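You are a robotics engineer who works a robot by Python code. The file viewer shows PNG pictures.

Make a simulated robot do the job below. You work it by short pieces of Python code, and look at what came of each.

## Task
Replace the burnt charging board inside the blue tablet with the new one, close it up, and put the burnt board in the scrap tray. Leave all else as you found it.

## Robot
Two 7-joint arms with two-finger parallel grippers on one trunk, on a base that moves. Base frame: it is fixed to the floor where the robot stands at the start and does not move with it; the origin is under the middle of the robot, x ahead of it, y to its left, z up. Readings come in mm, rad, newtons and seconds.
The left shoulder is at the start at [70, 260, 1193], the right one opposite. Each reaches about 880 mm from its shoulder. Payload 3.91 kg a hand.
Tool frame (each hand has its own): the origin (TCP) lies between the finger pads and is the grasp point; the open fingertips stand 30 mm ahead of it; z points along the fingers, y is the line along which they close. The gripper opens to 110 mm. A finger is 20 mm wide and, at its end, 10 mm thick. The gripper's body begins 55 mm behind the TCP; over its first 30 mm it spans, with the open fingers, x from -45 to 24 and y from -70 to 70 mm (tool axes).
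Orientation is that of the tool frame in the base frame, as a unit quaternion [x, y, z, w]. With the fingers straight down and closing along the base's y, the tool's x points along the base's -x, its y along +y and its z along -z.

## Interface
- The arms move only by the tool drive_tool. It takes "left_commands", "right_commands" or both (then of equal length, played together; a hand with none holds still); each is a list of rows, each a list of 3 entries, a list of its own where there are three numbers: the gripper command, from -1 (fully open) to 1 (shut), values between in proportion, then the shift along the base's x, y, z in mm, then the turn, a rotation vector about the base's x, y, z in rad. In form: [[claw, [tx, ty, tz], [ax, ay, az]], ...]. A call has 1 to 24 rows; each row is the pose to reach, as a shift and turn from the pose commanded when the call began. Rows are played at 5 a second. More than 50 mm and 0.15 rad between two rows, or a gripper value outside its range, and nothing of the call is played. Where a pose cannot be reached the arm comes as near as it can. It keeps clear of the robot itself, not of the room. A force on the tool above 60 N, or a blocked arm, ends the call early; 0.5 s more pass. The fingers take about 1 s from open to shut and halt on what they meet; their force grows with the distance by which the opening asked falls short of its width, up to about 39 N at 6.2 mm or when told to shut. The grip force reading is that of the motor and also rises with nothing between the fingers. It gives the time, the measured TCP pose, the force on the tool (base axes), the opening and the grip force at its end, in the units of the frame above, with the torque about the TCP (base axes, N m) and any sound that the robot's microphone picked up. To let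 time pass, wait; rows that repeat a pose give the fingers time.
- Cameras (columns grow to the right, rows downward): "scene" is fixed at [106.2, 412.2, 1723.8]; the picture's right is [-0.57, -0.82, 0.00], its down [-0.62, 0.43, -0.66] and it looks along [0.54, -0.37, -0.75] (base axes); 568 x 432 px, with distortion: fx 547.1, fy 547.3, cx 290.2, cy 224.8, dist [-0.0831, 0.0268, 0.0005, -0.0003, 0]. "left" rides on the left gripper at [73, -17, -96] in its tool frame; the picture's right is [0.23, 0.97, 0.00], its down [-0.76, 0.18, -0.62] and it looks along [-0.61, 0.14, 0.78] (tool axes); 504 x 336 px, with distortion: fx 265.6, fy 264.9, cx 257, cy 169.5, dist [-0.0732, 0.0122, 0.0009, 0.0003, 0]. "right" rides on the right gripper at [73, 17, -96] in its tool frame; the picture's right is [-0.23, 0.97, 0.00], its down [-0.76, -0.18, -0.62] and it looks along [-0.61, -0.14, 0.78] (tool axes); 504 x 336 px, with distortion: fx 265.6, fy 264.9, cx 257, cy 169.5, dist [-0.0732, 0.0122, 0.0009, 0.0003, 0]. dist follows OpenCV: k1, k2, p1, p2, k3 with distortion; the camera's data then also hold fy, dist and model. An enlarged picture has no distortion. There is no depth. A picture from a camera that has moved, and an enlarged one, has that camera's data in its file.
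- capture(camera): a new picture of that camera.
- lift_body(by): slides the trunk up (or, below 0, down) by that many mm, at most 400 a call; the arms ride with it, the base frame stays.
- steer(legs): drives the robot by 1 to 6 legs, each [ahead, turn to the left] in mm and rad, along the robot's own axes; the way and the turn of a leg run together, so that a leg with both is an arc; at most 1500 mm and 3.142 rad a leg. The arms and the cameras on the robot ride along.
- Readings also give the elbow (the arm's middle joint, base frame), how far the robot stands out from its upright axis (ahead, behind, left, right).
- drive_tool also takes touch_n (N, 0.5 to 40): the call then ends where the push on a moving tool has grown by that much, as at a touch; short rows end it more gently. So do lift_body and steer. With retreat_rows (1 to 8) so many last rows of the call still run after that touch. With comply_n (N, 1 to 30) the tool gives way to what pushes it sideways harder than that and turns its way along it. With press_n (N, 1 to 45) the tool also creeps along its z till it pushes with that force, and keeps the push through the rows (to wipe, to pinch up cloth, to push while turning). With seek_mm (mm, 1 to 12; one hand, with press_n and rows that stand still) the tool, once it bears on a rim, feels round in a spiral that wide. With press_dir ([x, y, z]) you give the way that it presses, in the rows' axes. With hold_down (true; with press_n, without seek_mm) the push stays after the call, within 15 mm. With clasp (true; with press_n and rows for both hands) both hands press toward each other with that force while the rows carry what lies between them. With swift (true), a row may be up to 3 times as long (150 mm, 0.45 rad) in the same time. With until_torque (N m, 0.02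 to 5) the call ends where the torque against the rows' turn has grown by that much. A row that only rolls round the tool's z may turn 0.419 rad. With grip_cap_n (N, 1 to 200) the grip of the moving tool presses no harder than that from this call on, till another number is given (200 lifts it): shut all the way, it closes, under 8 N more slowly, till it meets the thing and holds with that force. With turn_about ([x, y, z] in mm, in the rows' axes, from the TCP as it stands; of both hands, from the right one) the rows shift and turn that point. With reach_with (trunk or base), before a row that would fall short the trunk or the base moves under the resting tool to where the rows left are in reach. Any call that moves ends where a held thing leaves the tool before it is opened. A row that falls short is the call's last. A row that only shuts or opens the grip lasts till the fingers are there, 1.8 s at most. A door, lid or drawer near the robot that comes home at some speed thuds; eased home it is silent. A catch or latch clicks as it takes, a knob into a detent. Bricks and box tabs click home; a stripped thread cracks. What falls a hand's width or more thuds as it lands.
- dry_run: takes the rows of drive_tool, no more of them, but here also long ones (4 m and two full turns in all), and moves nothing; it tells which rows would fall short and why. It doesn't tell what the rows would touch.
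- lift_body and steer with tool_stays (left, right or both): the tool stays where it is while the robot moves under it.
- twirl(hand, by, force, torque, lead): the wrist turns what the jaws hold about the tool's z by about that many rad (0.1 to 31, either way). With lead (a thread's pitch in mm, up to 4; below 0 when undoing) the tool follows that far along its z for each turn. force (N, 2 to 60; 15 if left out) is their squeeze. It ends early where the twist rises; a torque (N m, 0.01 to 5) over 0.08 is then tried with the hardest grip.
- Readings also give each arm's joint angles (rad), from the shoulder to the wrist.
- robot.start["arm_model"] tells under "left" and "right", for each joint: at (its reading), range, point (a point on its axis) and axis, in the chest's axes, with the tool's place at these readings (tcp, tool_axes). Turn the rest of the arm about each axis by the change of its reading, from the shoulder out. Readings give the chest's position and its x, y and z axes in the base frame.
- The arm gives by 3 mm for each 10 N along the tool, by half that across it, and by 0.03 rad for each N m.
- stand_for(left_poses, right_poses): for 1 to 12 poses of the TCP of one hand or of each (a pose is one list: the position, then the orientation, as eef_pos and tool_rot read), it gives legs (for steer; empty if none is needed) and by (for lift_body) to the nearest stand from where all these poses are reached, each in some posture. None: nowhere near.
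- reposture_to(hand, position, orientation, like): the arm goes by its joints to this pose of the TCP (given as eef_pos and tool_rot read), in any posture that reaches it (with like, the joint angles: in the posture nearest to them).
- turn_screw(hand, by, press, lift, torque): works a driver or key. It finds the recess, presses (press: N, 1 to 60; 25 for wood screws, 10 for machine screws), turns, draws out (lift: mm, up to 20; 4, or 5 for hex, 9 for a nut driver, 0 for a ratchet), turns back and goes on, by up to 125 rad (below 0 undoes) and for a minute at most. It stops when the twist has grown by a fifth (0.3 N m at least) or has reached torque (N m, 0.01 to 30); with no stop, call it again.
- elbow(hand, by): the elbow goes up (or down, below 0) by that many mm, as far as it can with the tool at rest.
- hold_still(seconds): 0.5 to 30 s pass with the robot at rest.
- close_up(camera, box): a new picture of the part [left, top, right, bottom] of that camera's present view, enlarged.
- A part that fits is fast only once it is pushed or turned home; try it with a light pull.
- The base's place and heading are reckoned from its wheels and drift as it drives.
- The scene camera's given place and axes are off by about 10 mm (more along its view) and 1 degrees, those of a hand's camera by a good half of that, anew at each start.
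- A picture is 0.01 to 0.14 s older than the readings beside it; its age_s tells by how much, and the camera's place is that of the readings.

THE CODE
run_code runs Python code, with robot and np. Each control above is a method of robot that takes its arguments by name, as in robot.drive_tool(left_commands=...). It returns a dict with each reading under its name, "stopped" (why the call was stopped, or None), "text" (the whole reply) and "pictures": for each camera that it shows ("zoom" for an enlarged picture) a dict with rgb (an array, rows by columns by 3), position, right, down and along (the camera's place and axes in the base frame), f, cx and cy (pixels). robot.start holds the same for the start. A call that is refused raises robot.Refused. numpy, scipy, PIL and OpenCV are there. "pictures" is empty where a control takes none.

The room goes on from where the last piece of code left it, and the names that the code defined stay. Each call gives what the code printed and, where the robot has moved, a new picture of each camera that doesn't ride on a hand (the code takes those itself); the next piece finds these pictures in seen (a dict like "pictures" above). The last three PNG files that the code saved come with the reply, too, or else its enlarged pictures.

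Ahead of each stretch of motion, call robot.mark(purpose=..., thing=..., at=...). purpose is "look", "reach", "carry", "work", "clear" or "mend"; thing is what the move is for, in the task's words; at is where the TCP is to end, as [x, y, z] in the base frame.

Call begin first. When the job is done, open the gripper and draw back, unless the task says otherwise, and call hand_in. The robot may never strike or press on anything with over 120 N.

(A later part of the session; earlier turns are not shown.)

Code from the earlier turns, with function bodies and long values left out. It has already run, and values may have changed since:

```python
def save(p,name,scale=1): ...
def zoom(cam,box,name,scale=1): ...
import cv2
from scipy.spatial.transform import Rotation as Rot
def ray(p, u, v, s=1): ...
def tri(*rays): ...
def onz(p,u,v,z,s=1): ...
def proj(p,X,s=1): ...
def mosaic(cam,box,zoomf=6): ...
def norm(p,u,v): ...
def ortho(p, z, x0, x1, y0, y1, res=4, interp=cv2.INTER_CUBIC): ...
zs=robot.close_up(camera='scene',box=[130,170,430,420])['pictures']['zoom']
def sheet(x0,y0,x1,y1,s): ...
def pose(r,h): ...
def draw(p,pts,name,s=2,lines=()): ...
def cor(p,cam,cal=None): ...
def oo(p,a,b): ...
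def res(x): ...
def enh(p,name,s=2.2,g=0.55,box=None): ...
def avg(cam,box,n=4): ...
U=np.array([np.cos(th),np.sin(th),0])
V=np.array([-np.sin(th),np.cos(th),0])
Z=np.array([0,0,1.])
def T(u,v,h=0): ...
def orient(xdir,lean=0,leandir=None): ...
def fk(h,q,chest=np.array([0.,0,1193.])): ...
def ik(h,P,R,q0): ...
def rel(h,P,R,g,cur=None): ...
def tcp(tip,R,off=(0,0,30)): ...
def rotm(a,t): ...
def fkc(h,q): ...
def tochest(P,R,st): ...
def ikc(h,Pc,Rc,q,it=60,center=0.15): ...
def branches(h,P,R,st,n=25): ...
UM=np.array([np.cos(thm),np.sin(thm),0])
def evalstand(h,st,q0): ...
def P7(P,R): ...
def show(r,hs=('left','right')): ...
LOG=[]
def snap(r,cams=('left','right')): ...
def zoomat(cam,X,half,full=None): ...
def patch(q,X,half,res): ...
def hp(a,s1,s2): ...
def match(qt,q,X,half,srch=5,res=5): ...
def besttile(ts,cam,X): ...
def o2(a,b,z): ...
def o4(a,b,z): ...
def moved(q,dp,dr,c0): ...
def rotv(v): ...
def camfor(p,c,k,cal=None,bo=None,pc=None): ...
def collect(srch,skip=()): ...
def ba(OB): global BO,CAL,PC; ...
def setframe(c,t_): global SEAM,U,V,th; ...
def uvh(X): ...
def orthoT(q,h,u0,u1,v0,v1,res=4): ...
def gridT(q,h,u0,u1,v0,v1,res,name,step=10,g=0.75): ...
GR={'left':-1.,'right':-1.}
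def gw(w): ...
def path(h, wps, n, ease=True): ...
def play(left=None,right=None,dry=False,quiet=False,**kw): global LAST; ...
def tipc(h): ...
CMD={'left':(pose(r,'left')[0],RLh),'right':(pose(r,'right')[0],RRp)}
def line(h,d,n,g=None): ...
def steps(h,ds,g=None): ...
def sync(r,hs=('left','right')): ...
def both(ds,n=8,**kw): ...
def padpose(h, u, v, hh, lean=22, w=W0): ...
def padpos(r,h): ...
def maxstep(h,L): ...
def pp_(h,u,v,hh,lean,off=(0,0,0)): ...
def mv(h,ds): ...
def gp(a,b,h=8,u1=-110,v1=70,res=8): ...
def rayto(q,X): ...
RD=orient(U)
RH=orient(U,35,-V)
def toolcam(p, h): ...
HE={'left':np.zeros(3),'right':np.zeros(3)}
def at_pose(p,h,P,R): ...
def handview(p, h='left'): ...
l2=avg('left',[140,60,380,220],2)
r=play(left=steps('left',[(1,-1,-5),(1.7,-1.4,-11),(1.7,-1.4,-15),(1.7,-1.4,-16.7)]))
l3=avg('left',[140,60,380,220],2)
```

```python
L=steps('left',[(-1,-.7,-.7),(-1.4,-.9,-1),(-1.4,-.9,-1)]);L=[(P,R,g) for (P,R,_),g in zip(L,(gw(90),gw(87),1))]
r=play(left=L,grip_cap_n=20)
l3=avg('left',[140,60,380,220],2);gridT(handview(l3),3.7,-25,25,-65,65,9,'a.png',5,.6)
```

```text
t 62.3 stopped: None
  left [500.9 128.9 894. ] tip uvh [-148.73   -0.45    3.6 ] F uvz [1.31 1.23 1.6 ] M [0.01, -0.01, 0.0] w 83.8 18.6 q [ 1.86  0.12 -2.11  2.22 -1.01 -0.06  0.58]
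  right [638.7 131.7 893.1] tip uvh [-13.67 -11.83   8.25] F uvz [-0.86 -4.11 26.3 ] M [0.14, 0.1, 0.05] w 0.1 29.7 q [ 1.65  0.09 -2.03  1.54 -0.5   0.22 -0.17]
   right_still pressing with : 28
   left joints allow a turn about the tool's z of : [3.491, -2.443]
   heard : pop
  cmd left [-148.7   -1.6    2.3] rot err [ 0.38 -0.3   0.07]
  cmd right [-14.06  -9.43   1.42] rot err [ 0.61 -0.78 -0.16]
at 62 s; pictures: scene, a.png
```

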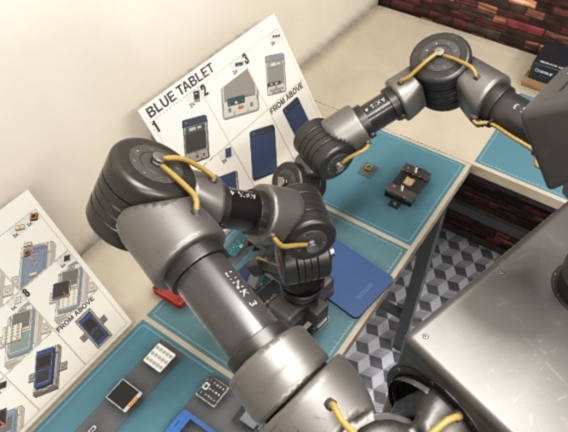

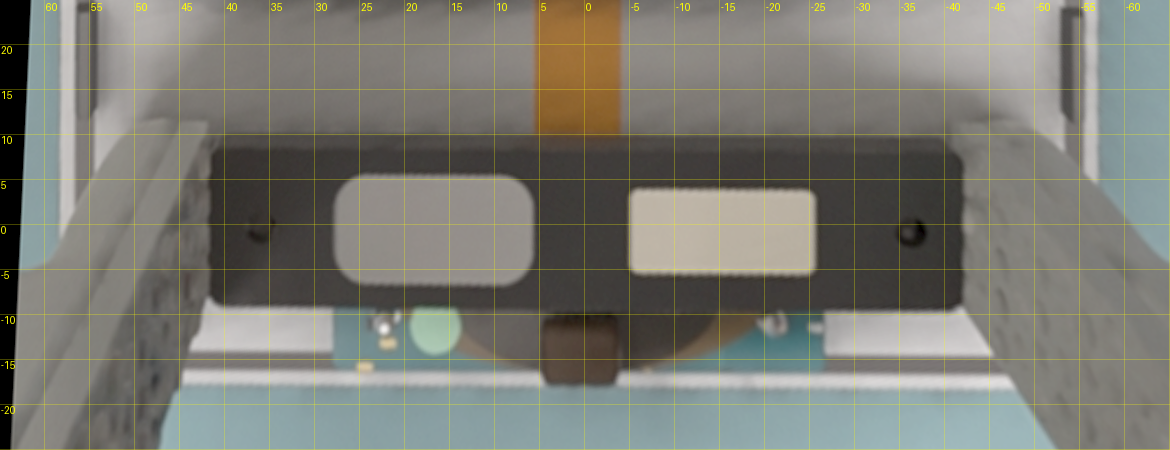

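```python
SPK_CMD=CMD['left'];SPK_PIC=l3
L=path('left',mv('left',[(0,0,5,.22),(-2,1,14,.4),(-32,22,20,.68),(-50,35,4,1)]),12)
robot.mark(purpose='carry',thing='speaker bar over the burnt charging board',at=[float(a) for a in L[-1][0]-7*Z])
r=play(left=L)
l4=avg('left',[100,0,420,220],2);enh(l4,'a.png',2.2,.7)
s4=zoomat('scene',T(-160,0,5),70);enh(s4,'b.png',1.6,.7)
```

```text
t 65.2 stopped: None
  left [444.9 153.3 898.7] tip uvh [-197.77   36.1     8.3 ] F uvz [ 0.57 -0.65 -0.5 ] M [-0.01, 0.01, 0.03] w 83.8 18.4 q [ 1.87  0.12 -2.12  2.45 -1.02 -0.17  0.78]
  right [638.7 131.8 893.2] tip uvh [-13.64 -11.73   8.35] F uvz [-0.22 -2.72 26.3 ] M [0.09, 0.1, 0.01] w 0.1 30.1 q [ 1.65  0.09 -2.03  1.54 -0.5   0.22 -0.17]
   right_still pressing with : 28
   left joints allow a turn about the tool's z of : [3.665, -2.269]
  cmd left [-198.7   33.4    6.3] rot err [ 0.48 -0.18  0.19]
  cmd right [-14.06  -9.43   1.42] rot err [ 0.61 -0.78 -0.16]
at 65 s; pictures: scene, a.png, b.png
```

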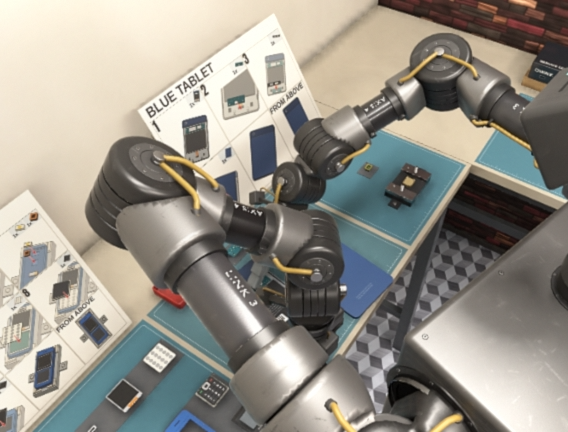

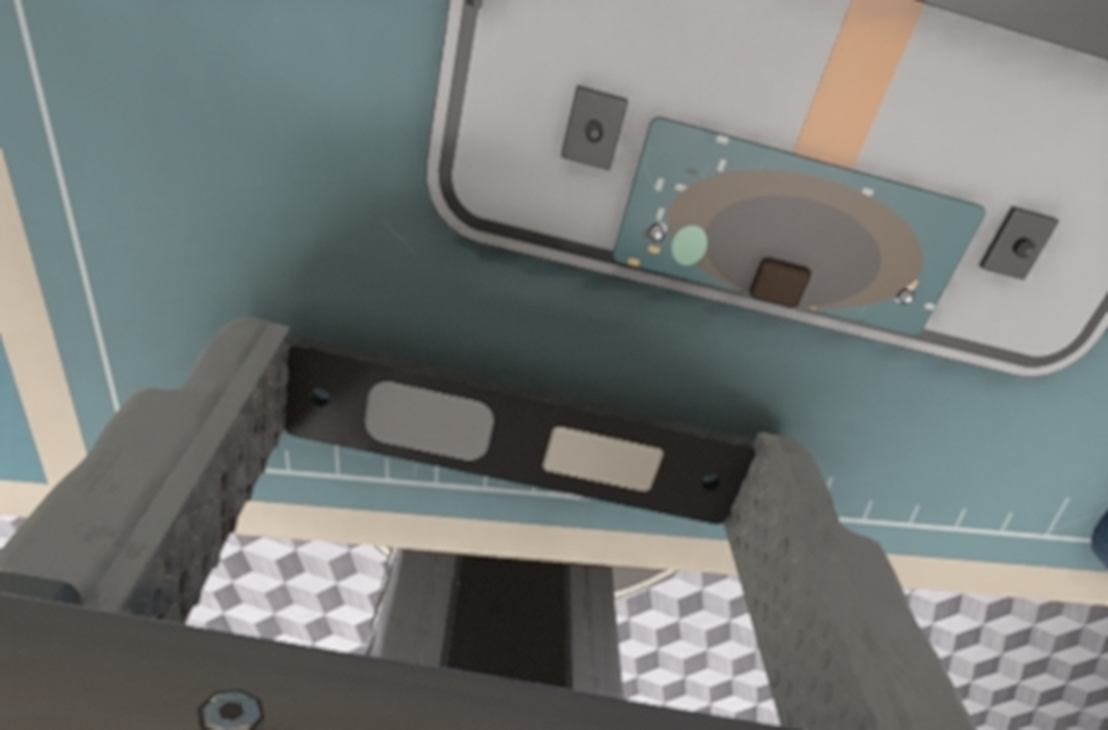

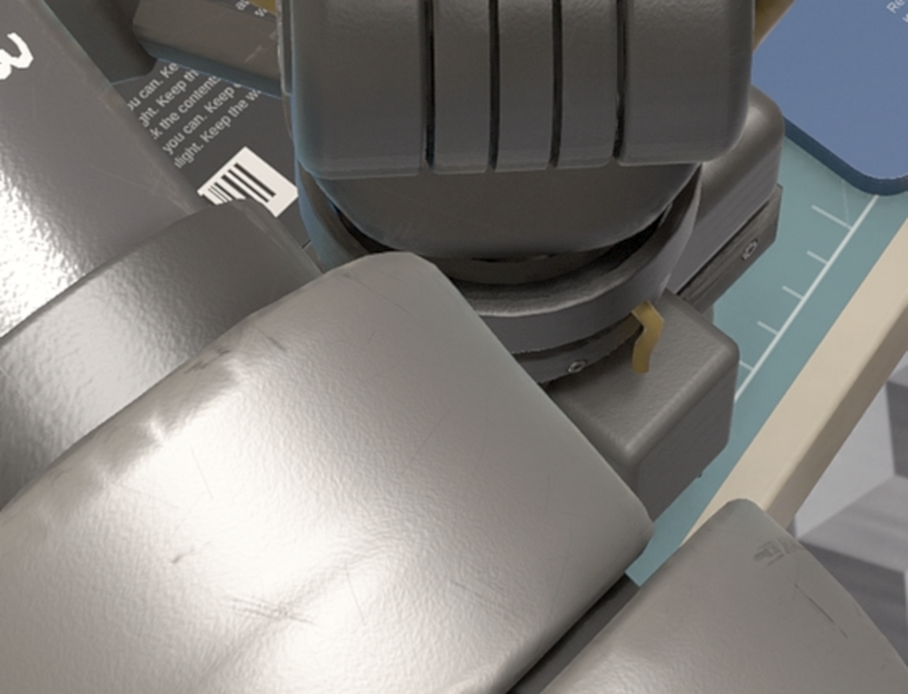

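```python
L4a=avg('left',[240,5,420,125],3);R4a=r
r=play(left=steps('left',[(0,0,-3.5),(0,0,-6),(0,0,-7.5),(0,0,-8.3)]))
robot.mark(purpose='clear',thing='speaker bar over the burnt charging board',at=[float(a) for a in CMD['left'][0]])
if abs(uvh(pose(r,'left')[0])[2]-30)<1.6:
    r=play(left=steps('left',[(0,0,.3),(0,0,1)],gw(94)))
SPK_PARK=CMD['left']
l5=avg('left',[240,5,420,125],3);R5=r
gridT(at_pose(l5,'left',*pose(r,'left')),4,-175,-130,-50,50,12,'a.png',5,.7)
l4=avg('left',[100,0,420,220],2);enh(l4,'b.png',2,.7)
```

```text
t 66.3 stopped: None
  left [444.8 153.2 890.1] tip uvh [-197.83   35.96   -0.3 ] F uvz [0.43 0.52 0.2 ] M [-0.03, -0.01, -0.02] w 83.8 18.4 q [ 1.85  0.12 -2.13  2.44 -1.02 -0.19  0.77]
  right [638.7 131.9 893.2] tip uvh [-13.62 -11.63   8.35] F uvz [-1.42 -2.54 26.4 ] M [0.15, 0.09, 0.04] w 0.1 30.0 q [ 1.65  0.09 -2.03  1.54 -0.5   0.22 -0.17]
   right_still pressing with : 28
   left joints allow a turn about the tool's z of : [3.665, -2.269]
  cmd left [-198.7   33.4   -2. ] rot err [ 0.38 -0.3   0.07]
  cmd right [-14.06  -9.43   1.42] rot err [ 0.61 -0.78 -0.16]
t 67.2 stopped: None
  left [446.2 152.2 892. ] tip uvh [-196.63   34.72    1.6 ] F uvz [-0.1   0.43  0.1 ] M [-0.02, 0.01, -0.01] w 93.5 0.0 q [ 1.85  0.12 -2.13  2.44 -1.02 -0.19  0.77]
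  right [638.7 132.  893.2] tip uvh [-13.6  -11.53   8.35] F uvz [-0.58 -3.36 26.  ] M [0.13, 0.09, 0.0] w 0.1 30.2 q [ 1.65  0.09 -2.03  1.54 -0.5   0.22 -0.17]
   right_still pressing with : 28
   left joints allow a turn about the tool's z of : [3.665, -2.269]
  cmd left [-198.7   33.4   -1. ] rot err [ 0.51 -0.4   0.07]
  cmd right [-14.06  -9.43   1.42] rot err [ 0.61 -0.78 -0.16]
at 67 s; pictures: scene, a.png, b.png
```

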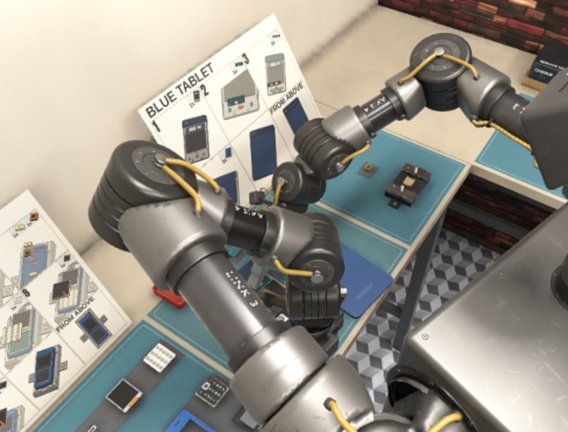

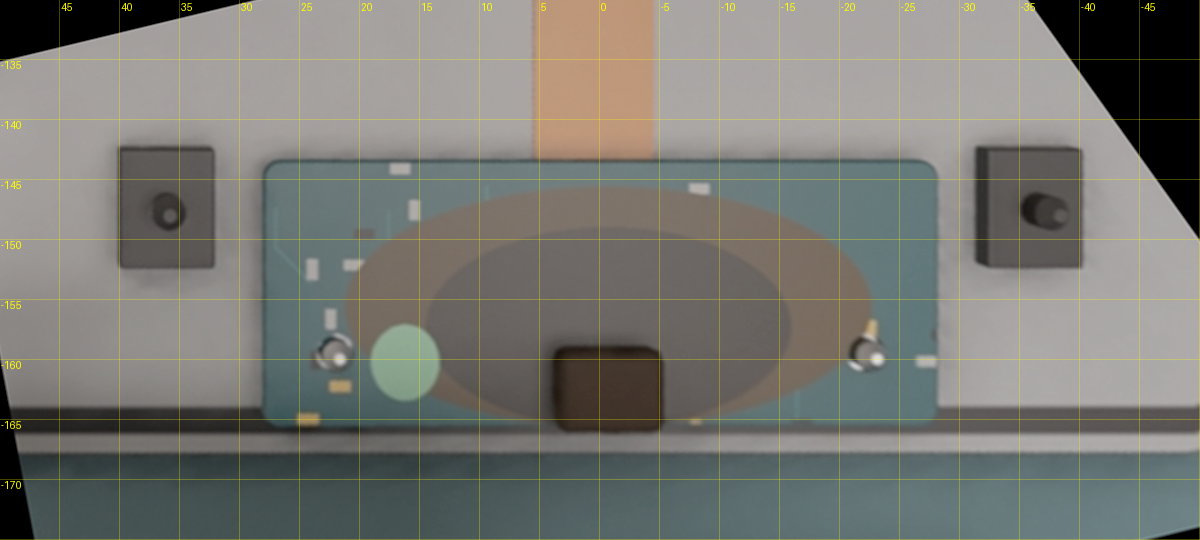

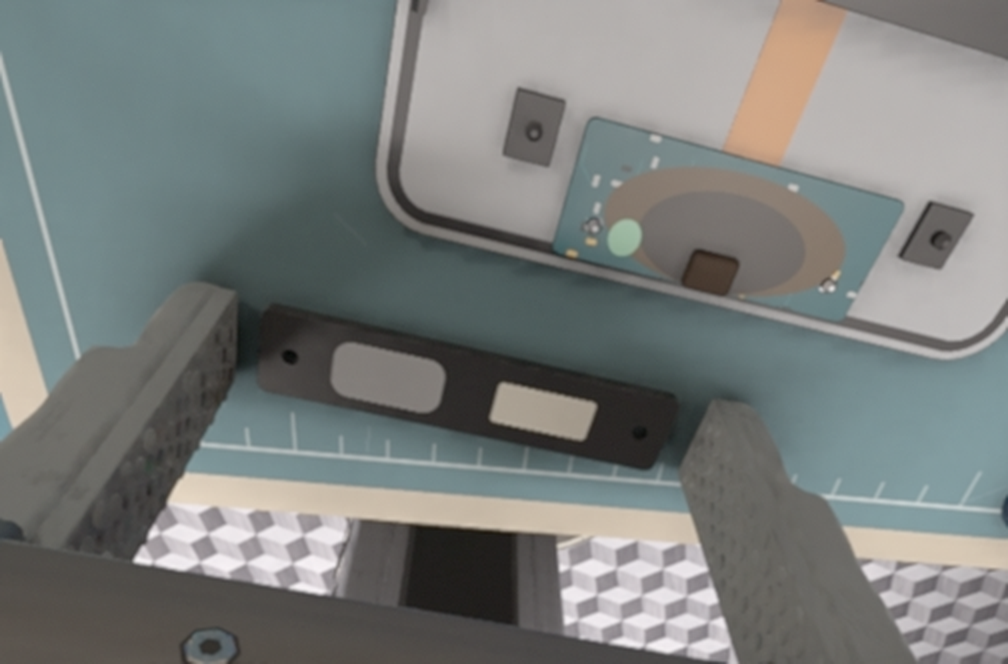

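```python
OL=np.array([1.0,2.0,2.0])  # true minus commanded, left hand, while the right presses
def TL(u,v,h): return T(u-OL[0],v-OL[1],h-OL[2])
L=path('left',[(TL(-197,35,10),RD,gw(94),.25),(TL(-178,14,19),RD,gw(70),.62),(TL(-164.5,0.3,9),RD,gw(62),1)],9)
robot.mark(purpose='reach',thing='burnt charging board',at=[float(a) for a in L[-1][0]-6*Z])
r=play(left=L)
l6=avg('left',[170,70,350,190],2);gridT(handview(l6),-5,-15,35,-50,50,11,'a.png',5,.6)
```

```text
t 69.5 stopped: None
  left [486.1 125.6 899.5] tip uvh [-164.     -0.23    9.1 ] F uvz [ 0.13 -0.34  0.5 ] M [0.01, 0.0, 0.01] w 61.9 0.1 q [ 1.87  0.1  -2.09  2.28 -1.02 -0.06  0.65]
  right [638.  132.7 893.2] tip uvh [-14.23 -10.64   8.39] F uvz [-0.17 -3.35 27.  ] M [0.14, 0.11, 0.02] w 0.1 29.8 q [ 1.65  0.09 -2.03  1.54 -0.5   0.22 -0.17]
   right_still pressing with : 28
   left joints allow a turn about the tool's z of : [3.665, -2.269]
  cmd left [-165.5   -1.7    7. ] rot err [ 0.47 -0.06 -0.04]
  cmd right [-14.06  -9.43   1.42] rot err [ 0.69 -0.55 -0.09]
at 69 s; pictures: scene, a.png
```

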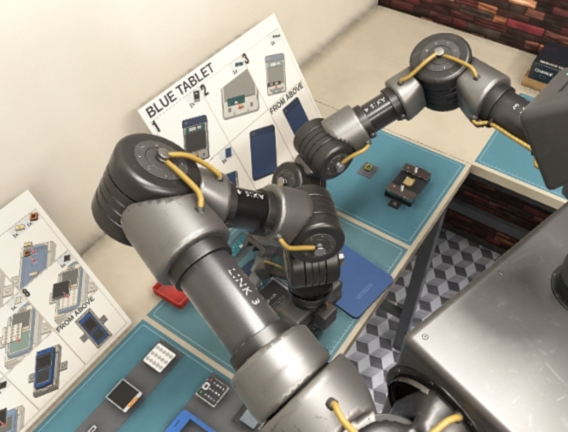

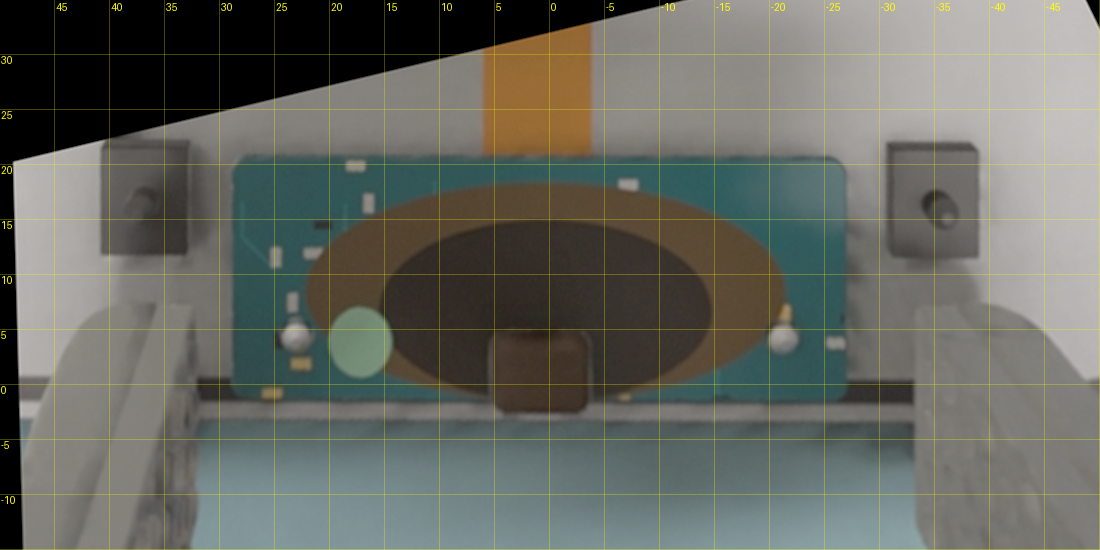

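```python
def nudge(h,ds,rot=(0,0,0),g=None):
    # ds: list of uvh shifts of the fingertip centre; rot: degrees about u, v, z, reached over the rows
    t0=tipc(h);R0=CMD[h][1];out=[];n=len(ds)
    for i,d in enumerate(ds):
        f=min(1,(i+1)/max(1,n-1));R=Rot.from_rotvec(np.radians(rot[0]*U+rot[1]*V+rot[2]*Z)*f)*R0
        out.append((tcp(t0+d[0]*U+d[1]*V+d[2]*Z,R),R,GR[h] if g is None else g))
    return out
L=nudge('left',[(-.3,.6,-2.5),(-.4,.9,-4.5),(-.4,.9,-6),(-.4,.9,-7),(-.4,.9,-8)],(-.45,0,-.2));c0=CMD['left']
r=play(left=L,touch_n=2)
l6=avg('left',[170,70,350,190],2);gridT(handview(l6),1.4,-15,35,-50,50,11,'a.png',5,.6)
```

```text
t 70.9 stopped: stopped in row 4 (left hand): the force on the tool changed by as much as was asked; the commanded pose now lies on the row's line, as far along as the tool got
  left [485.  125.7 893.9] tip uvh [-164.98    0.17    3.5 ] F uvz [-0.01  0.41 -0.3 ] M [-0.01, -0.01, -0.01] w 61.9 0.2 q [ 1.86  0.1  -2.1   2.27 -1.01 -0.08  0.65]
  right [638.  132.7 893.2] tip uvh [-14.23 -10.64   8.39] F uvz [-0.58 -2.94 27.4 ] M [0.15, 0.1, 0.0] w 0.1 30.1 q [ 1.64  0.09 -2.03  1.54 -0.5   0.22 -0.17]
   right_still pressing with : 28
   left joints allow a turn about the tool's z of : [3.491, -2.269]
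   stopped in row 4 (left hand) : the force on the tool changed by as much as was asked; the commanded pose now lies on the row's line, as far along as the tool got
  cmd left [-165.14   -0.41    3.59] rot err [ 1.03 -0.06  0.16]
  cmd right [-14.06  -9.43   1.42] rot err [ 0.69 -0.55 -0.09]
at 71 s; pictures: scene, a.png
```

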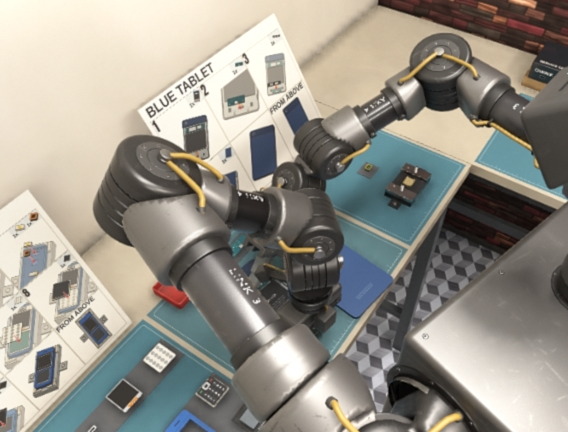

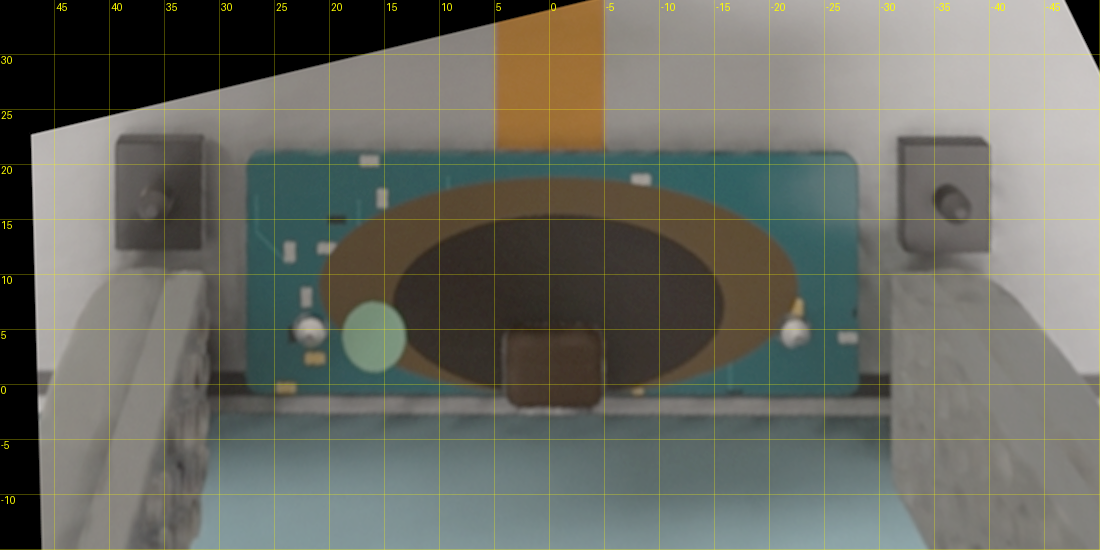

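```python
L=steps('left',[(0,-.1,-.7),(0,-.2,-1.0),(0,-.2,-1.0)]);L=[(P,R,g) for (P,R,_),g in zip(L,(gw(62),gw(59),1))]
r=play(left=L,grip_cap_n=15)
l6=avg('left',[170,70,350,190],2);gridT(handview(l6),1.4,-15,35,-50,50,11,'a.png',5,.6)
```

```text
t 71.9 stopped: None
  left [484.7 125.3 893.7] tip uvh [-165.33   -0.4     3.3 ] F uvz [-0.19 -0.37  0.2 ] M [0.02, 0.0, 0.0] w 55.8 15.0 q [ 1.85  0.1  -2.1   2.28 -1.01 -0.09  0.65]
  right [638.  132.7 893. ] tip uvh [-14.16 -10.54   8.27] F uvz [-1.02 -1.3  27.9 ] M [0.24, 0.17, 0.01] w 0.1 30.2 q [ 1.64  0.09 -2.03  1.54 -0.5   0.22 -0.18]
   right_still pressing with : 28
   left joints allow a turn about the tool's z of : [3.491, -2.269]
   heard : pop
  cmd left [-165.14   -0.61    2.59] rot err [ 0.59 -0.23  0.16]
  cmd right [-14.06  -9.43   1.42] rot err [ 0.96 -0.63 -0.12]
at 72 s; pictures: scene, a.png
```

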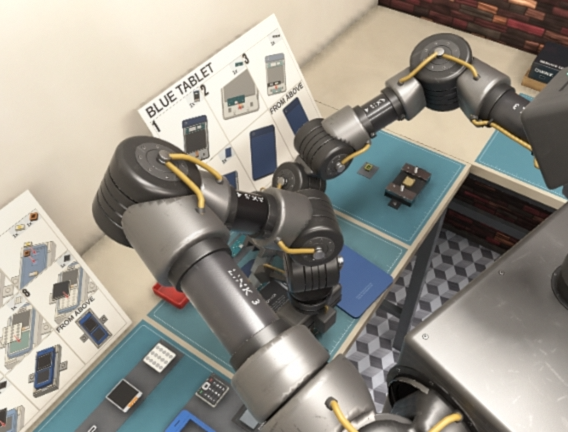

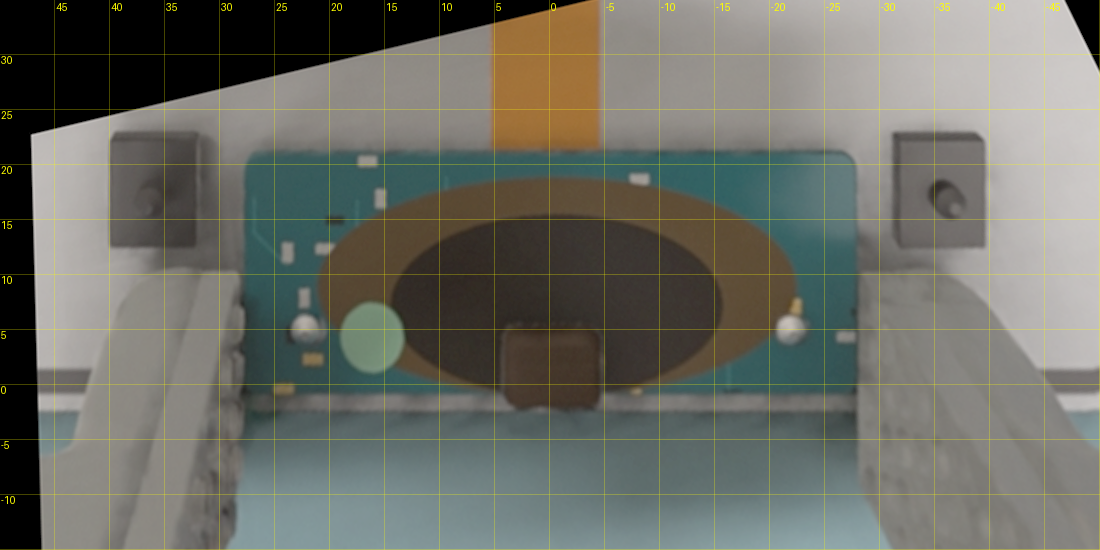

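```python
BRD_CMD=CMD['left'];BRD_PIC=l6;BRD_R=r
gridT(cor(zs,'scene'),22,20,170,-110,160,3,'c.png')
qz=cor(zs,'scene')
robot.mark(purpose='carry',thing='burnt charging board',at=[716.,250.,897.])
r=play(left=steps('left',[(0,0,1.5),(0,0,4),(0,1,9),(2,8,18),(5,22,28)]))
l7=avg('left',[170,20,410,180],2);enh(l7,'a.png',2.2,.65);R7=r
gridT(at_pose(l7,'left',*pose(r,'left')),3,-175,-130,-50,50,12,'b.png',5,.7)
```

```text
t 73.5 stopped: None
  left [485.  148.8 920.5] tip uvh [-159.7    22.42   30.1 ] F uvz [ 0.43  0.1  -0.5 ] M [0.0, -0.01, 0.01] w 55.6 14.8 q [ 1.92  0.18 -2.08  2.34 -1.02 -0.04  0.64]
  right [638.  132.7 893. ] tip uvh [-14.16 -10.54   8.27] F uvz [-0.43 -0.1  26.9 ] M [0.25, 0.14, 0.06] w 0.1 30.1 q [ 1.64  0.09 -2.03  1.54 -0.5   0.22 -0.18]
   right_still pressing with : 28
   left joints allow a turn about the tool's z of : [3.491, -2.269]
  cmd left [-160.14   21.39   30.59] rot err [ 0.59 -0.23  0.16]
  cmd right [-14.06  -9.43   1.42] rot err [ 0.96 -0.63 -0.12]
at 73 s; pictures: scene, c.png, a.png, b.png
```

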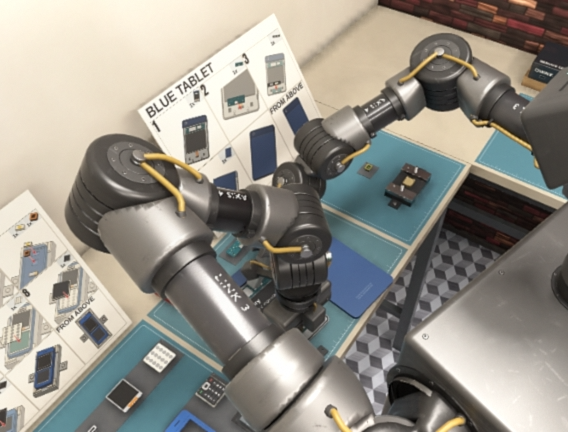

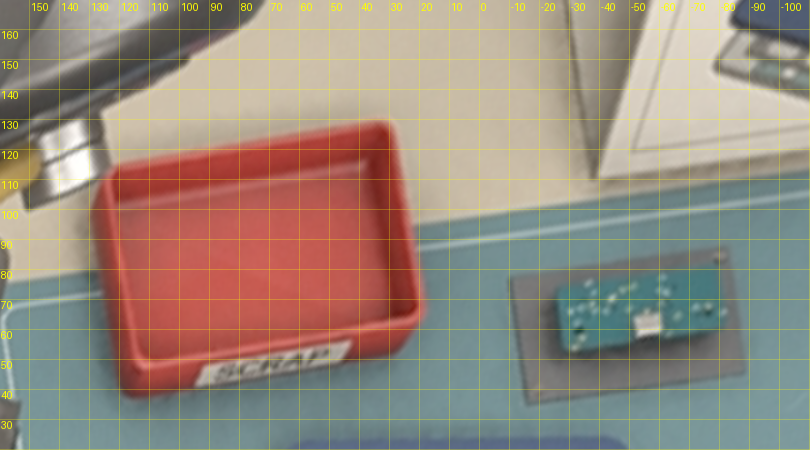

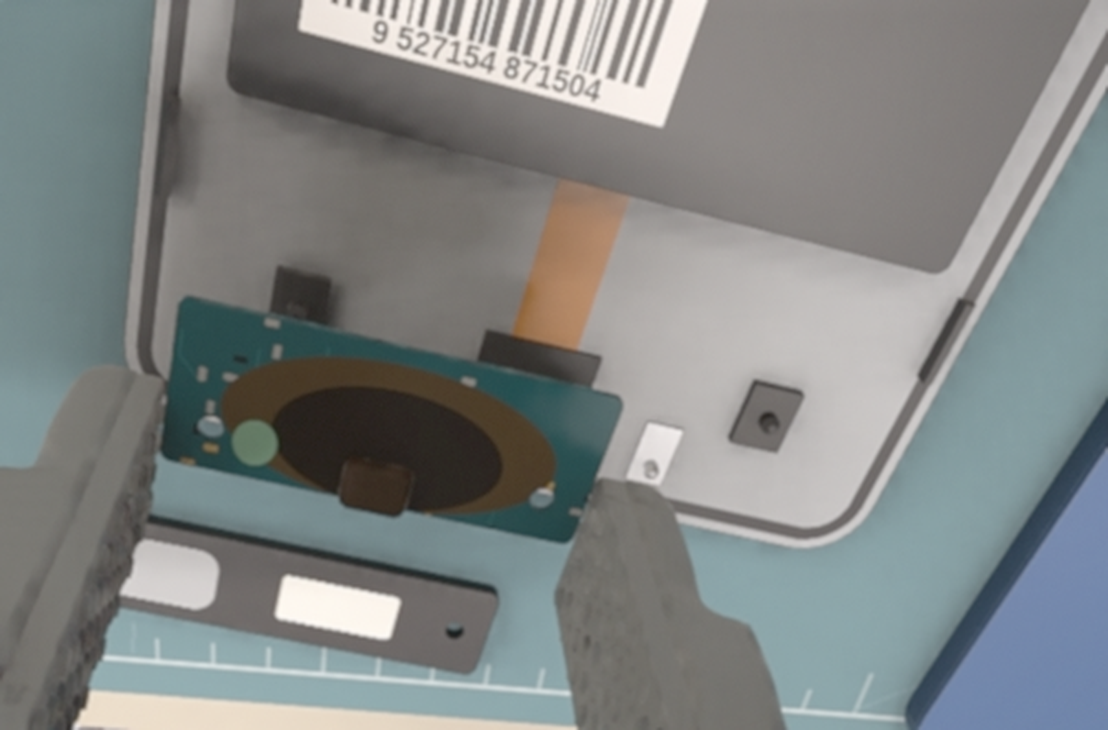

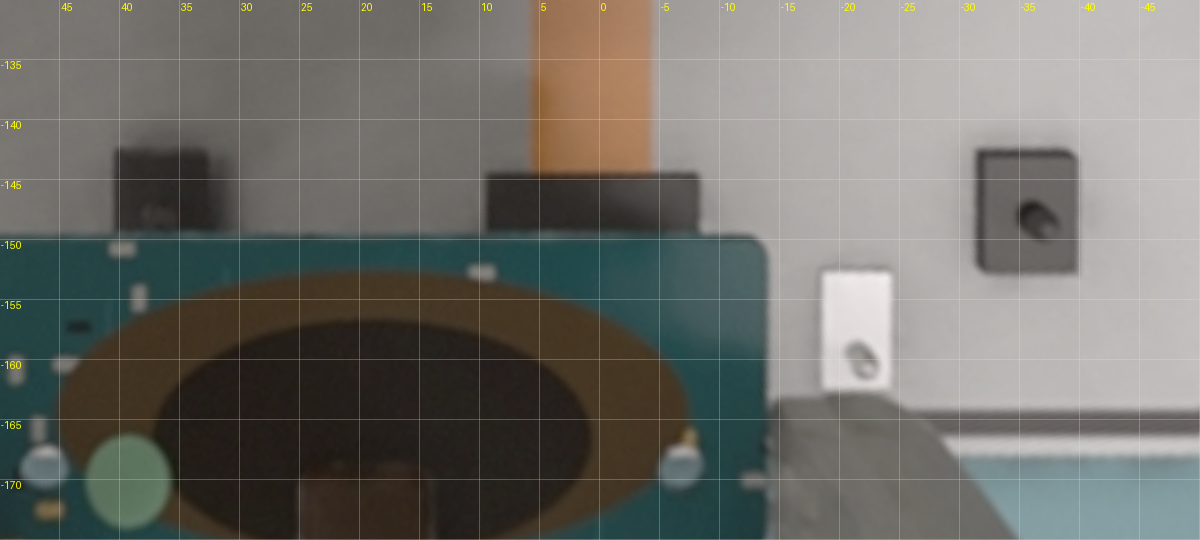

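```python
RM=orient(UM)
OL=np.array([2.,0.7,-1.3])
CMD['right']=(CMD['right'][0]-4*Z,CMD['right'][1]);t0=tipc('right')
L=path('left',[(TL(-130,45,45),RD,1,.25),(TL(10,68,55),orient(U+UM),1,.7),(TL(83,70,32),RM,1,1)],14)
Rr=path('right',[(t0+22*Z-2*V,RH,1,.22),(T(-40,-90,42),orient(U,30,-V),gw(10),.55),pp_('right',-122,-214,24,22)+(1,)],14)
print(maxstep('left',L),maxstep('right',Rr));t_=play(L,Rr,dry=True)
if 'every row' in t_:
    robot.mark(purpose='carry',thing='burnt charging board',at=[float(a) for a in tcp(T(83,70,4),RM)])
    r=play(L,Rr)
    d=snap(r);save(d['left'],'a.png',2);gridT(at_pose(d['left'],'left',*pose(r,'left')),17,20,140,0,140,5,'b.png')
```

```text
(np.float64(35.363122800816576), 0.019379694837646625) (np.float64(31.362617857710877), 0.03384558096999405)
every row is in reach
t 77.4 stopped: None
  left [708.3 249.4 923.5] tip uvh [80.5 69.7 33.1] F uvz [-0.64  0.35  0.6 ] M [-0.02, 0.0, 0.02] w 55.6 15.1 q [ 1.86  0.31 -2.19  1.49 -1.07  0.31 -0.11]
  right [575.  -72.9 915.7] tip uvh [-122.64 -202.88   27.43] F uvz [ 0.85  0.11 -0.4 ] M [0.02, -0.02, 0.01] w 28.5 0.1 q [ 1.86  0.48 -2.15  2.13 -0.69  0.05 -0.15]
   left joints allow a turn about the tool's z of : [2.967, -3.142]
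   right joints allow a turn about the tool's z of : [3.142, -2.793]
  cmd left [81.  69.3 33.3] rot err [ 0.25 -0.07 -0.11]
  cmd right [-122.   -201.02   29.24] rot err [-0.26 -0.18  0.29]
at 77 s; pictures: scene, a.png, b.png
```

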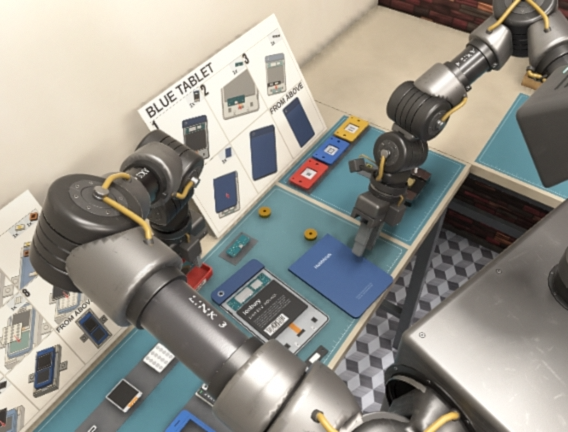

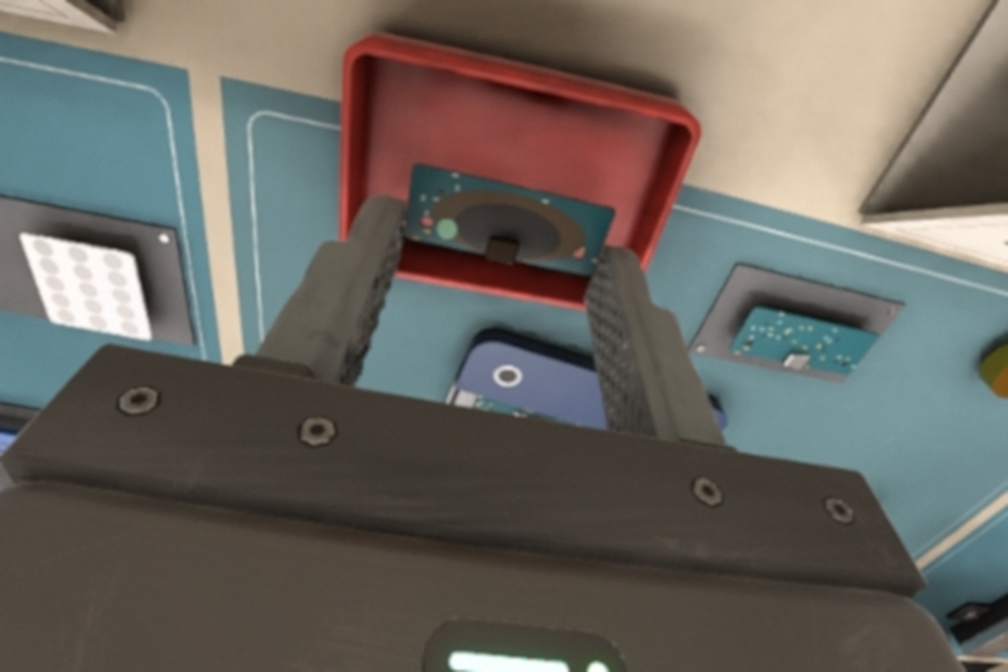

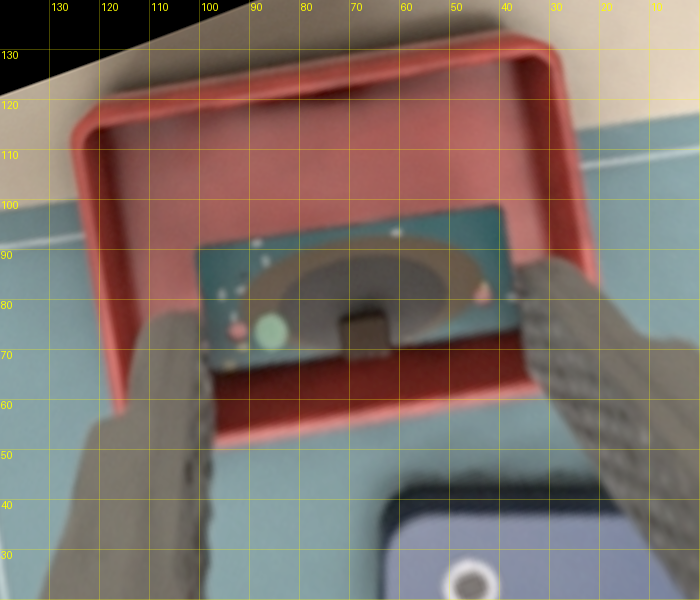

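```python
n1=avg('left',[335,120,465,205],2);Rn1=r
r=play(left=steps('left',[(1,1,-6),(2,1.8,-15),(2,1.8,-23),(2,1.8,-27.5),(2,1.8,-29)]))
robot.mark(purpose='clear',thing='burnt charging board',at=[float(a) for a in CMD['left'][0]+30*Z])
r=play(left=steps('left',[(0,0,0),(0,0,1)],gw(62)))
n2=zoomat('scene',np.array([730,120,871.]),40)
gridT(cor(n2,'scene'),10.8,50,100,-100,-20,12,'a.png',5);gridT(at_pose(n1,'left',*pose(Rn1,'left')),10.8,50,100,-100,-20,12,'b.png',5)
save(robot.capture(camera='left')['pictures']['left'],'c.png',1.5)
```

```text
t 78.7 stopped: None
  left [711.7 250.2 894.2] tip uvh [84.   69.71  3.8 ] F uvz [0.62 0.47 0.3 ] M [0.02, 0.0, -0.03] w 55.6 14.7 q [ 1.8   0.3  -2.2   1.46 -1.04  0.28 -0.12]
  right [575.1 -72.9 915.5] tip uvh [-122.54 -202.9    27.23] F uvz [-0.48 -0.3   0.7 ] M [-0.05, 0.02, -0.03] w 28.5 0.0 q [ 1.86  0.48 -2.15  2.13 -0.69  0.05 -0.15]
   left joints allow a turn about the tool's z of : [2.967, -3.316]
  cmd left [83.  71.1  4.3] rot err [ 0.25 -0.07 -0.11]
  cmd right [-122.   -201.02   29.24] rot err [-0.26 -0.18  0.29]
t 80.3 stopped: None
  left [710.7 252.9 894.9] tip uvh [83.58 72.63  4.5 ] F uvz [0.21 0.46 0.3 ] M [0.0, 0.0, -0.02] w 61.6 0.1 q [ 1.81  0.3  -2.2   1.45 -1.05  0.28 -0.13]
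  right [575.1 -72.9 915.5] tip uvh [-122.54 -202.9    27.23] F uvz [ 0.48  0.3  -0.4 ] M [0.02, -0.06, -0.05] w 28.5 0.0 q [ 1.86  0.48 -2.15  2.13 -0.69  0.05 -0.15]
   left joints allow a turn about the tool's z of : [2.967, -3.316]
  cmd left [83.  71.1  5.3] rot err [0.34 0.06 0.  ]
  cmd right [-122.   -201.02   29.24] rot err [-0.26 -0.18  0.29]
at 80 s; pictures: scene, a.png, b.png, c.png
```

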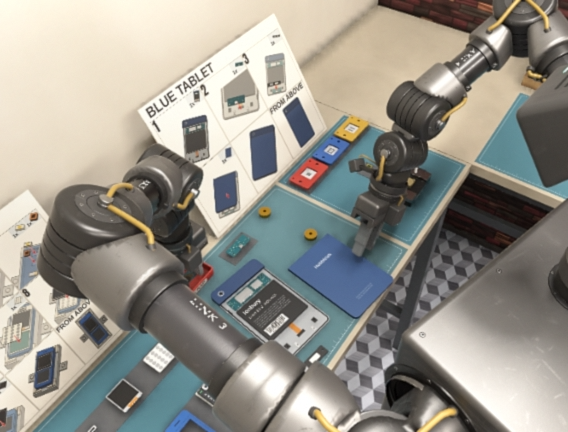

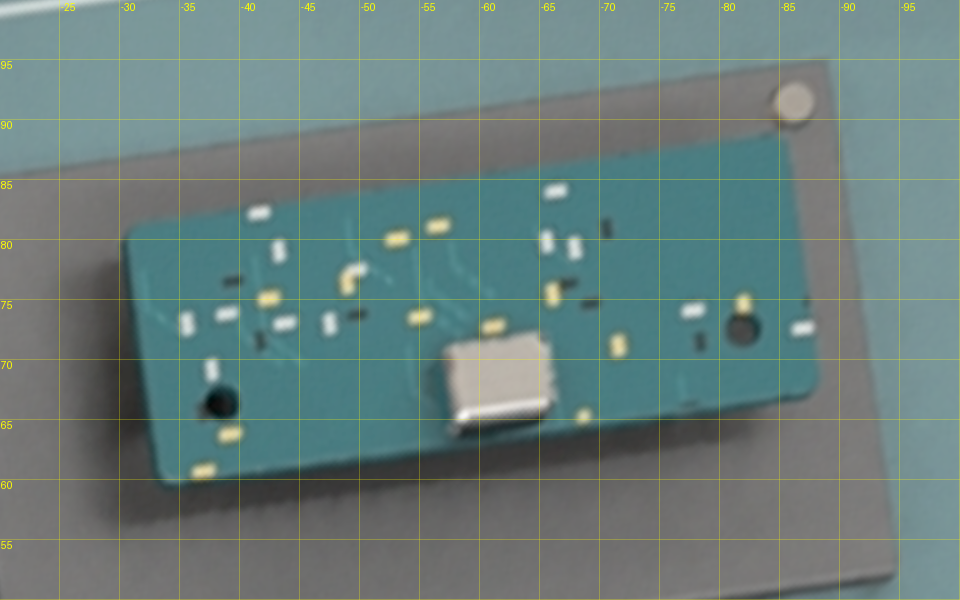

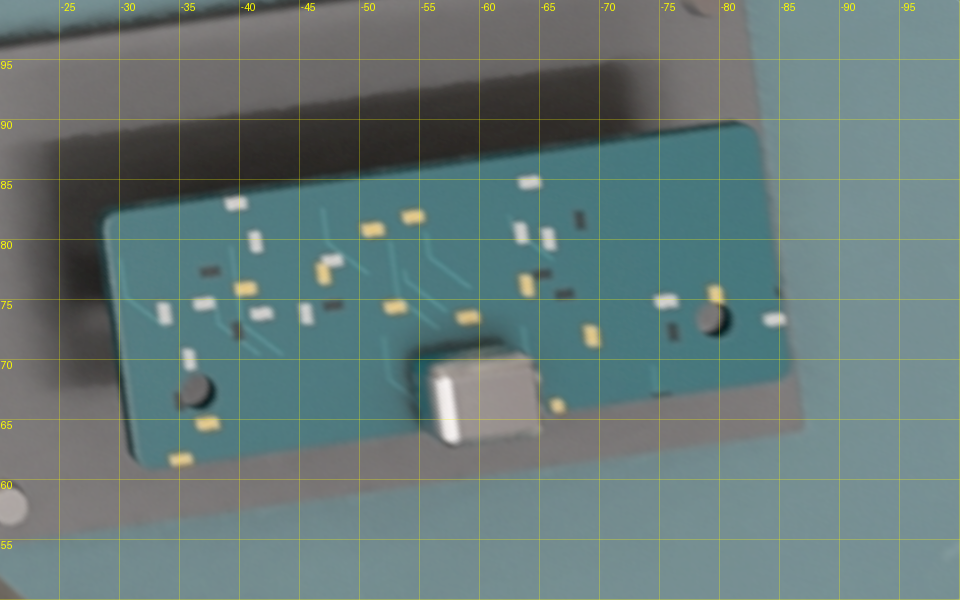

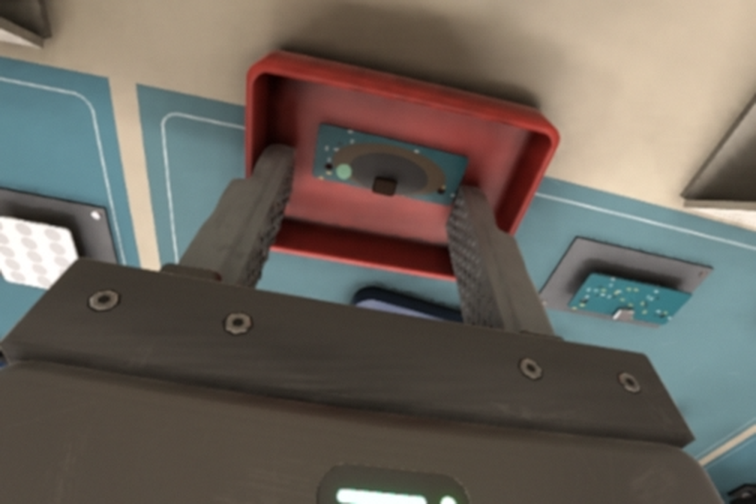

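```python
OL=np.array([.5,0.2,-.6])
UB=np.cos(np.radians(8))*U+np.sin(np.radians(8))*V;VB=np.cross(Z,UB)
RB=Rot.from_rotvec(np.radians(-.25)*UB)*orient(UB)
L=path('left',[(TL(83,70,28),RM,gw(62),.3),(TL(70,0,42),RB,gw(66),.62),(TL(64,-57,27),RB,gw(66),.86),(TL(64,-61,17),RB,gw(66),1)],12)
print(maxstep('left',L));t_=play(L,dry=True)
if 'every row' in t_:
    robot.mark(purpose='reach',thing='new charging board',at=[float(a) for a in tcp(T(64,-61,9.3),RB)])
    r=play(L)
    l8=avg('left',[170,70,350,190],2);gridT(handview(l8),-6.2,-15,35,-50,50,11,'a.png',5,.6)
```

```text
(np.float64(31.577522562063315), 0.0022578372872628996)
every row is in reach
t 83.0 stopped: None
  left [721.7 118.8 907.6] tip uvh [ 63.81 -60.46  17.2 ] F uvz [-0.8   0.08  0.3 ] M [-0.02, 0.02, 0.02] w 65.3 0.1 q [ 1.79  0.01 -2.13  1.28 -1.09  0.36  0.01]
  right [575.2 -73.1 915.4] tip uvh [-122.49 -203.12   27.13] F uvz [ 0.85  0.11 -0.6 ] M [0.02, -0.01, 0.01] w 28.5 0.1 q [ 1.86  0.48 -2.15  2.13 -0.69  0.05 -0.15]
   left joints allow a turn about the tool's z of : [3.316, -3.142]
  cmd left [ 63.5 -61.2  17.6] rot err [0.57 0.15 0.06]
  cmd right [-122.   -201.02   29.24] rot err [-0.26 -0.18  0.29]
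at 83 s; pictures: scene, a.png
```

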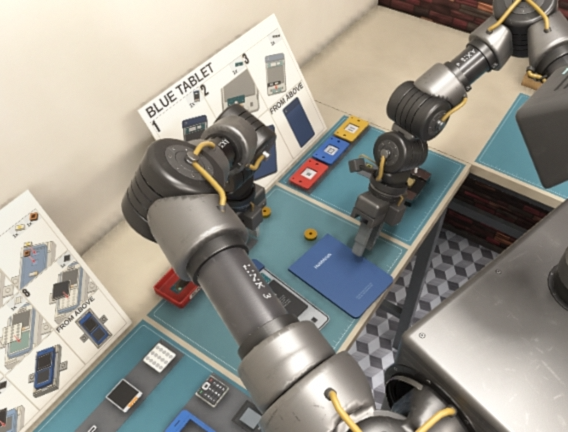

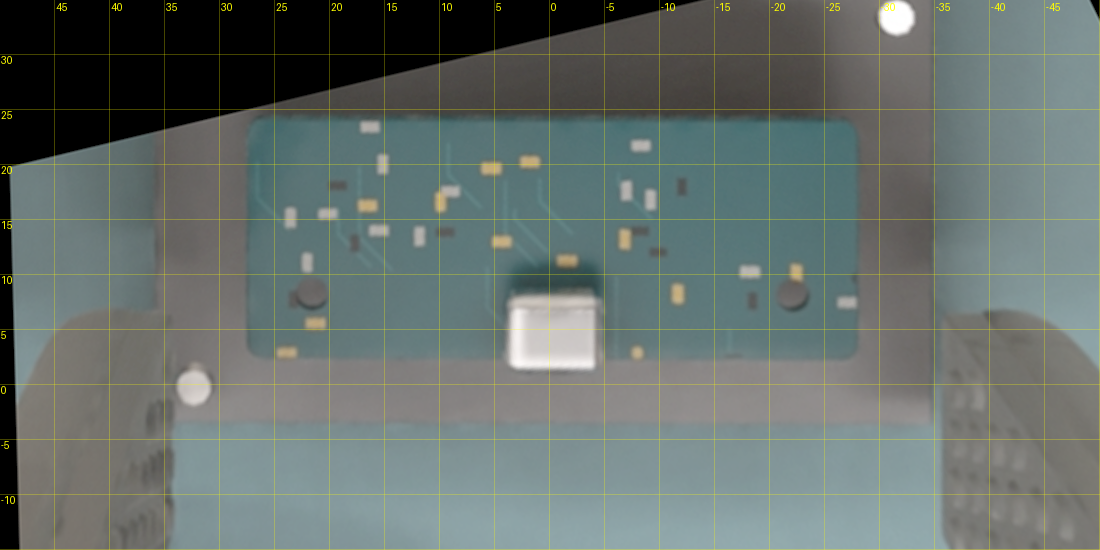

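```python
def gray(a): return cv2.cvtColor(a,cv2.COLOR_RGB2GRAY).astype(np.float32)
def hv(p,h,win=(-15,35,-50,50),res=11,hand='left'): return orthoT(handview(p,hand),h,*win,res)
BT=hp(hv(l8,-6.2)[...,0].astype(np.float32),1,8)
BP=[(370,127),(383,164),(328,213),(291,217),(367,205),(316,323),(287,352),(491,168),(530,161),(501,241),(641,145),(626,190),(678,293),(750,271),(419,236)]
BXY=np.array([[35-(b+.5)/11,50-(a+.5)/11] for a,b in BP])
# board frame: origin between the holes
a_=np.radians(-0.33);BXY=(BXY-[8.22,-.25])@np.array([[np.cos(a_),-np.sin(a_)],[np.sin(a_),np.cos(a_)]])*44/43.7
def simfit(A,B):
    a=(A[:,0]+1j*A[:,1]);b=(B[:,0]+1j*B[:,1]);k=np.ones(len(a),bool)
    for _ in range(4):
        am,bm=a[k].mean(),b[k].mean();m=np.vdot(a[k]-am,b[k]-bm)/np.vdot(a[k]-am,a[k]-am);t=bm-m*am;e=abs(m*a+t-b);k=e<=max(.12,2*np.median(e))
    return abs(m),np.degrees(np.angle(m)),np.array([t.real,t.imag]),np.median(e)
def peak(m):
    i,j=np.unravel_index(m.argmax(),m.shape)
    if i in(0,m.shape[0]-1) or j in(0,m.shape[1]-1):return i,j,0
    return i+.5*(m[i-1,j]-m[i+1,j])/(m[i-1,j]-2*m[i,j]+m[i+1,j]),j+.5*(m[i,j-1]-m[i,j+1])/(m[i,j-1]-2*m[i,j]+m[i,j+1]),m[i,j]
def boardpose(p,h,du=0,dv=0):
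    I=hp(hv(p,h,(-15+du,35+du,-50+dv,50+dv))[...,0].astype(np.float32),1,8);A=[];B=[]
    for (a,b),xy in zip(BP,BXY):
        i,j,s_=peak(cv2.matchTemplate(I[b-45:b+46,a-45:a+46],BT[b-20:b+21,a-20:a+21],cv2.TM_CCOEFF_NORMED))
        if s_>.7:A.append(xy);B.append([35+du-(b+i-25+.5)/11,50+dv-(a+j-25+.5)/11])
    s_,ang,t,e=simfit(np.array(A),np.array(B));c=uvh(handview(p)['position'])
    X=c+(np.r_[t,h]-c)/s_;print('board: holes centre',X,'yaw %.2f n %d err %.2f'%(ang,len(A),e));return X,ang
boardpose(l8,-6.2);boardpose(BRD_PIC,1.4,-3.3)
def mvb(ds): return [((d[0]*UB+d[1]*VB)@U,(d[0]*UB+d[1]*VB)@V,d[2]) for d in ds]
r=play(left=nudge('left',mvb([(1.8,-.2,-3),(3.2,-.3,-6.5),(3.2,-.3,-8.4)]),(-.2,0,-.3)))
l9=avg('left',[170,70,350,190],2);gridT(handview(l9),1.3,-15,35,-50,50,11,'a.png',5,.6);boardpose(l9,2,-3.3)
```

```text
board: holes centre [ 7.76 -0.34 -7.17] yaw -0.33 n 15 err 0.00
board: holes centre [ 5.05 -0.14  1.4 ] yaw -0.15 n 7 err 0.04
t 83.9 stopped: None
  left [725.8 120.  901.3] tip uvh [ 68.01 -60.22  10.9 ] F uvz [ 0.57 -0.65 -0.1 ] M [0.01, 0.03, 0.02] w 65.3 0.0 q [ 1.77  0.01 -2.14  1.26 -1.09  0.36 -0.01]
  right [575.1 -72.9 915.5] tip uvh [-122.54 -202.9    27.23] F uvz [-0.49 -1.22  0.  ] M [0.04, 0.01, -0.03] w 28.5 0.0 q [ 1.86  0.48 -2.15  2.13 -0.69  0.05 -0.15]
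   left joints allow a turn about the tool's z of : [3.142, -3.142]
  cmd left [ 66.71 -61.05   9.2 ] rot err [ 0.75  0.31 -0.22]
  cmd right [-122.   -201.02   29.24] rot err [-0.26 -0.18  0.29]
board: holes centre [ 3.96 -0.68 -0.29] yaw 0.20 n 15 err 0.01
at 84 s; pictures: scene, a.png
```

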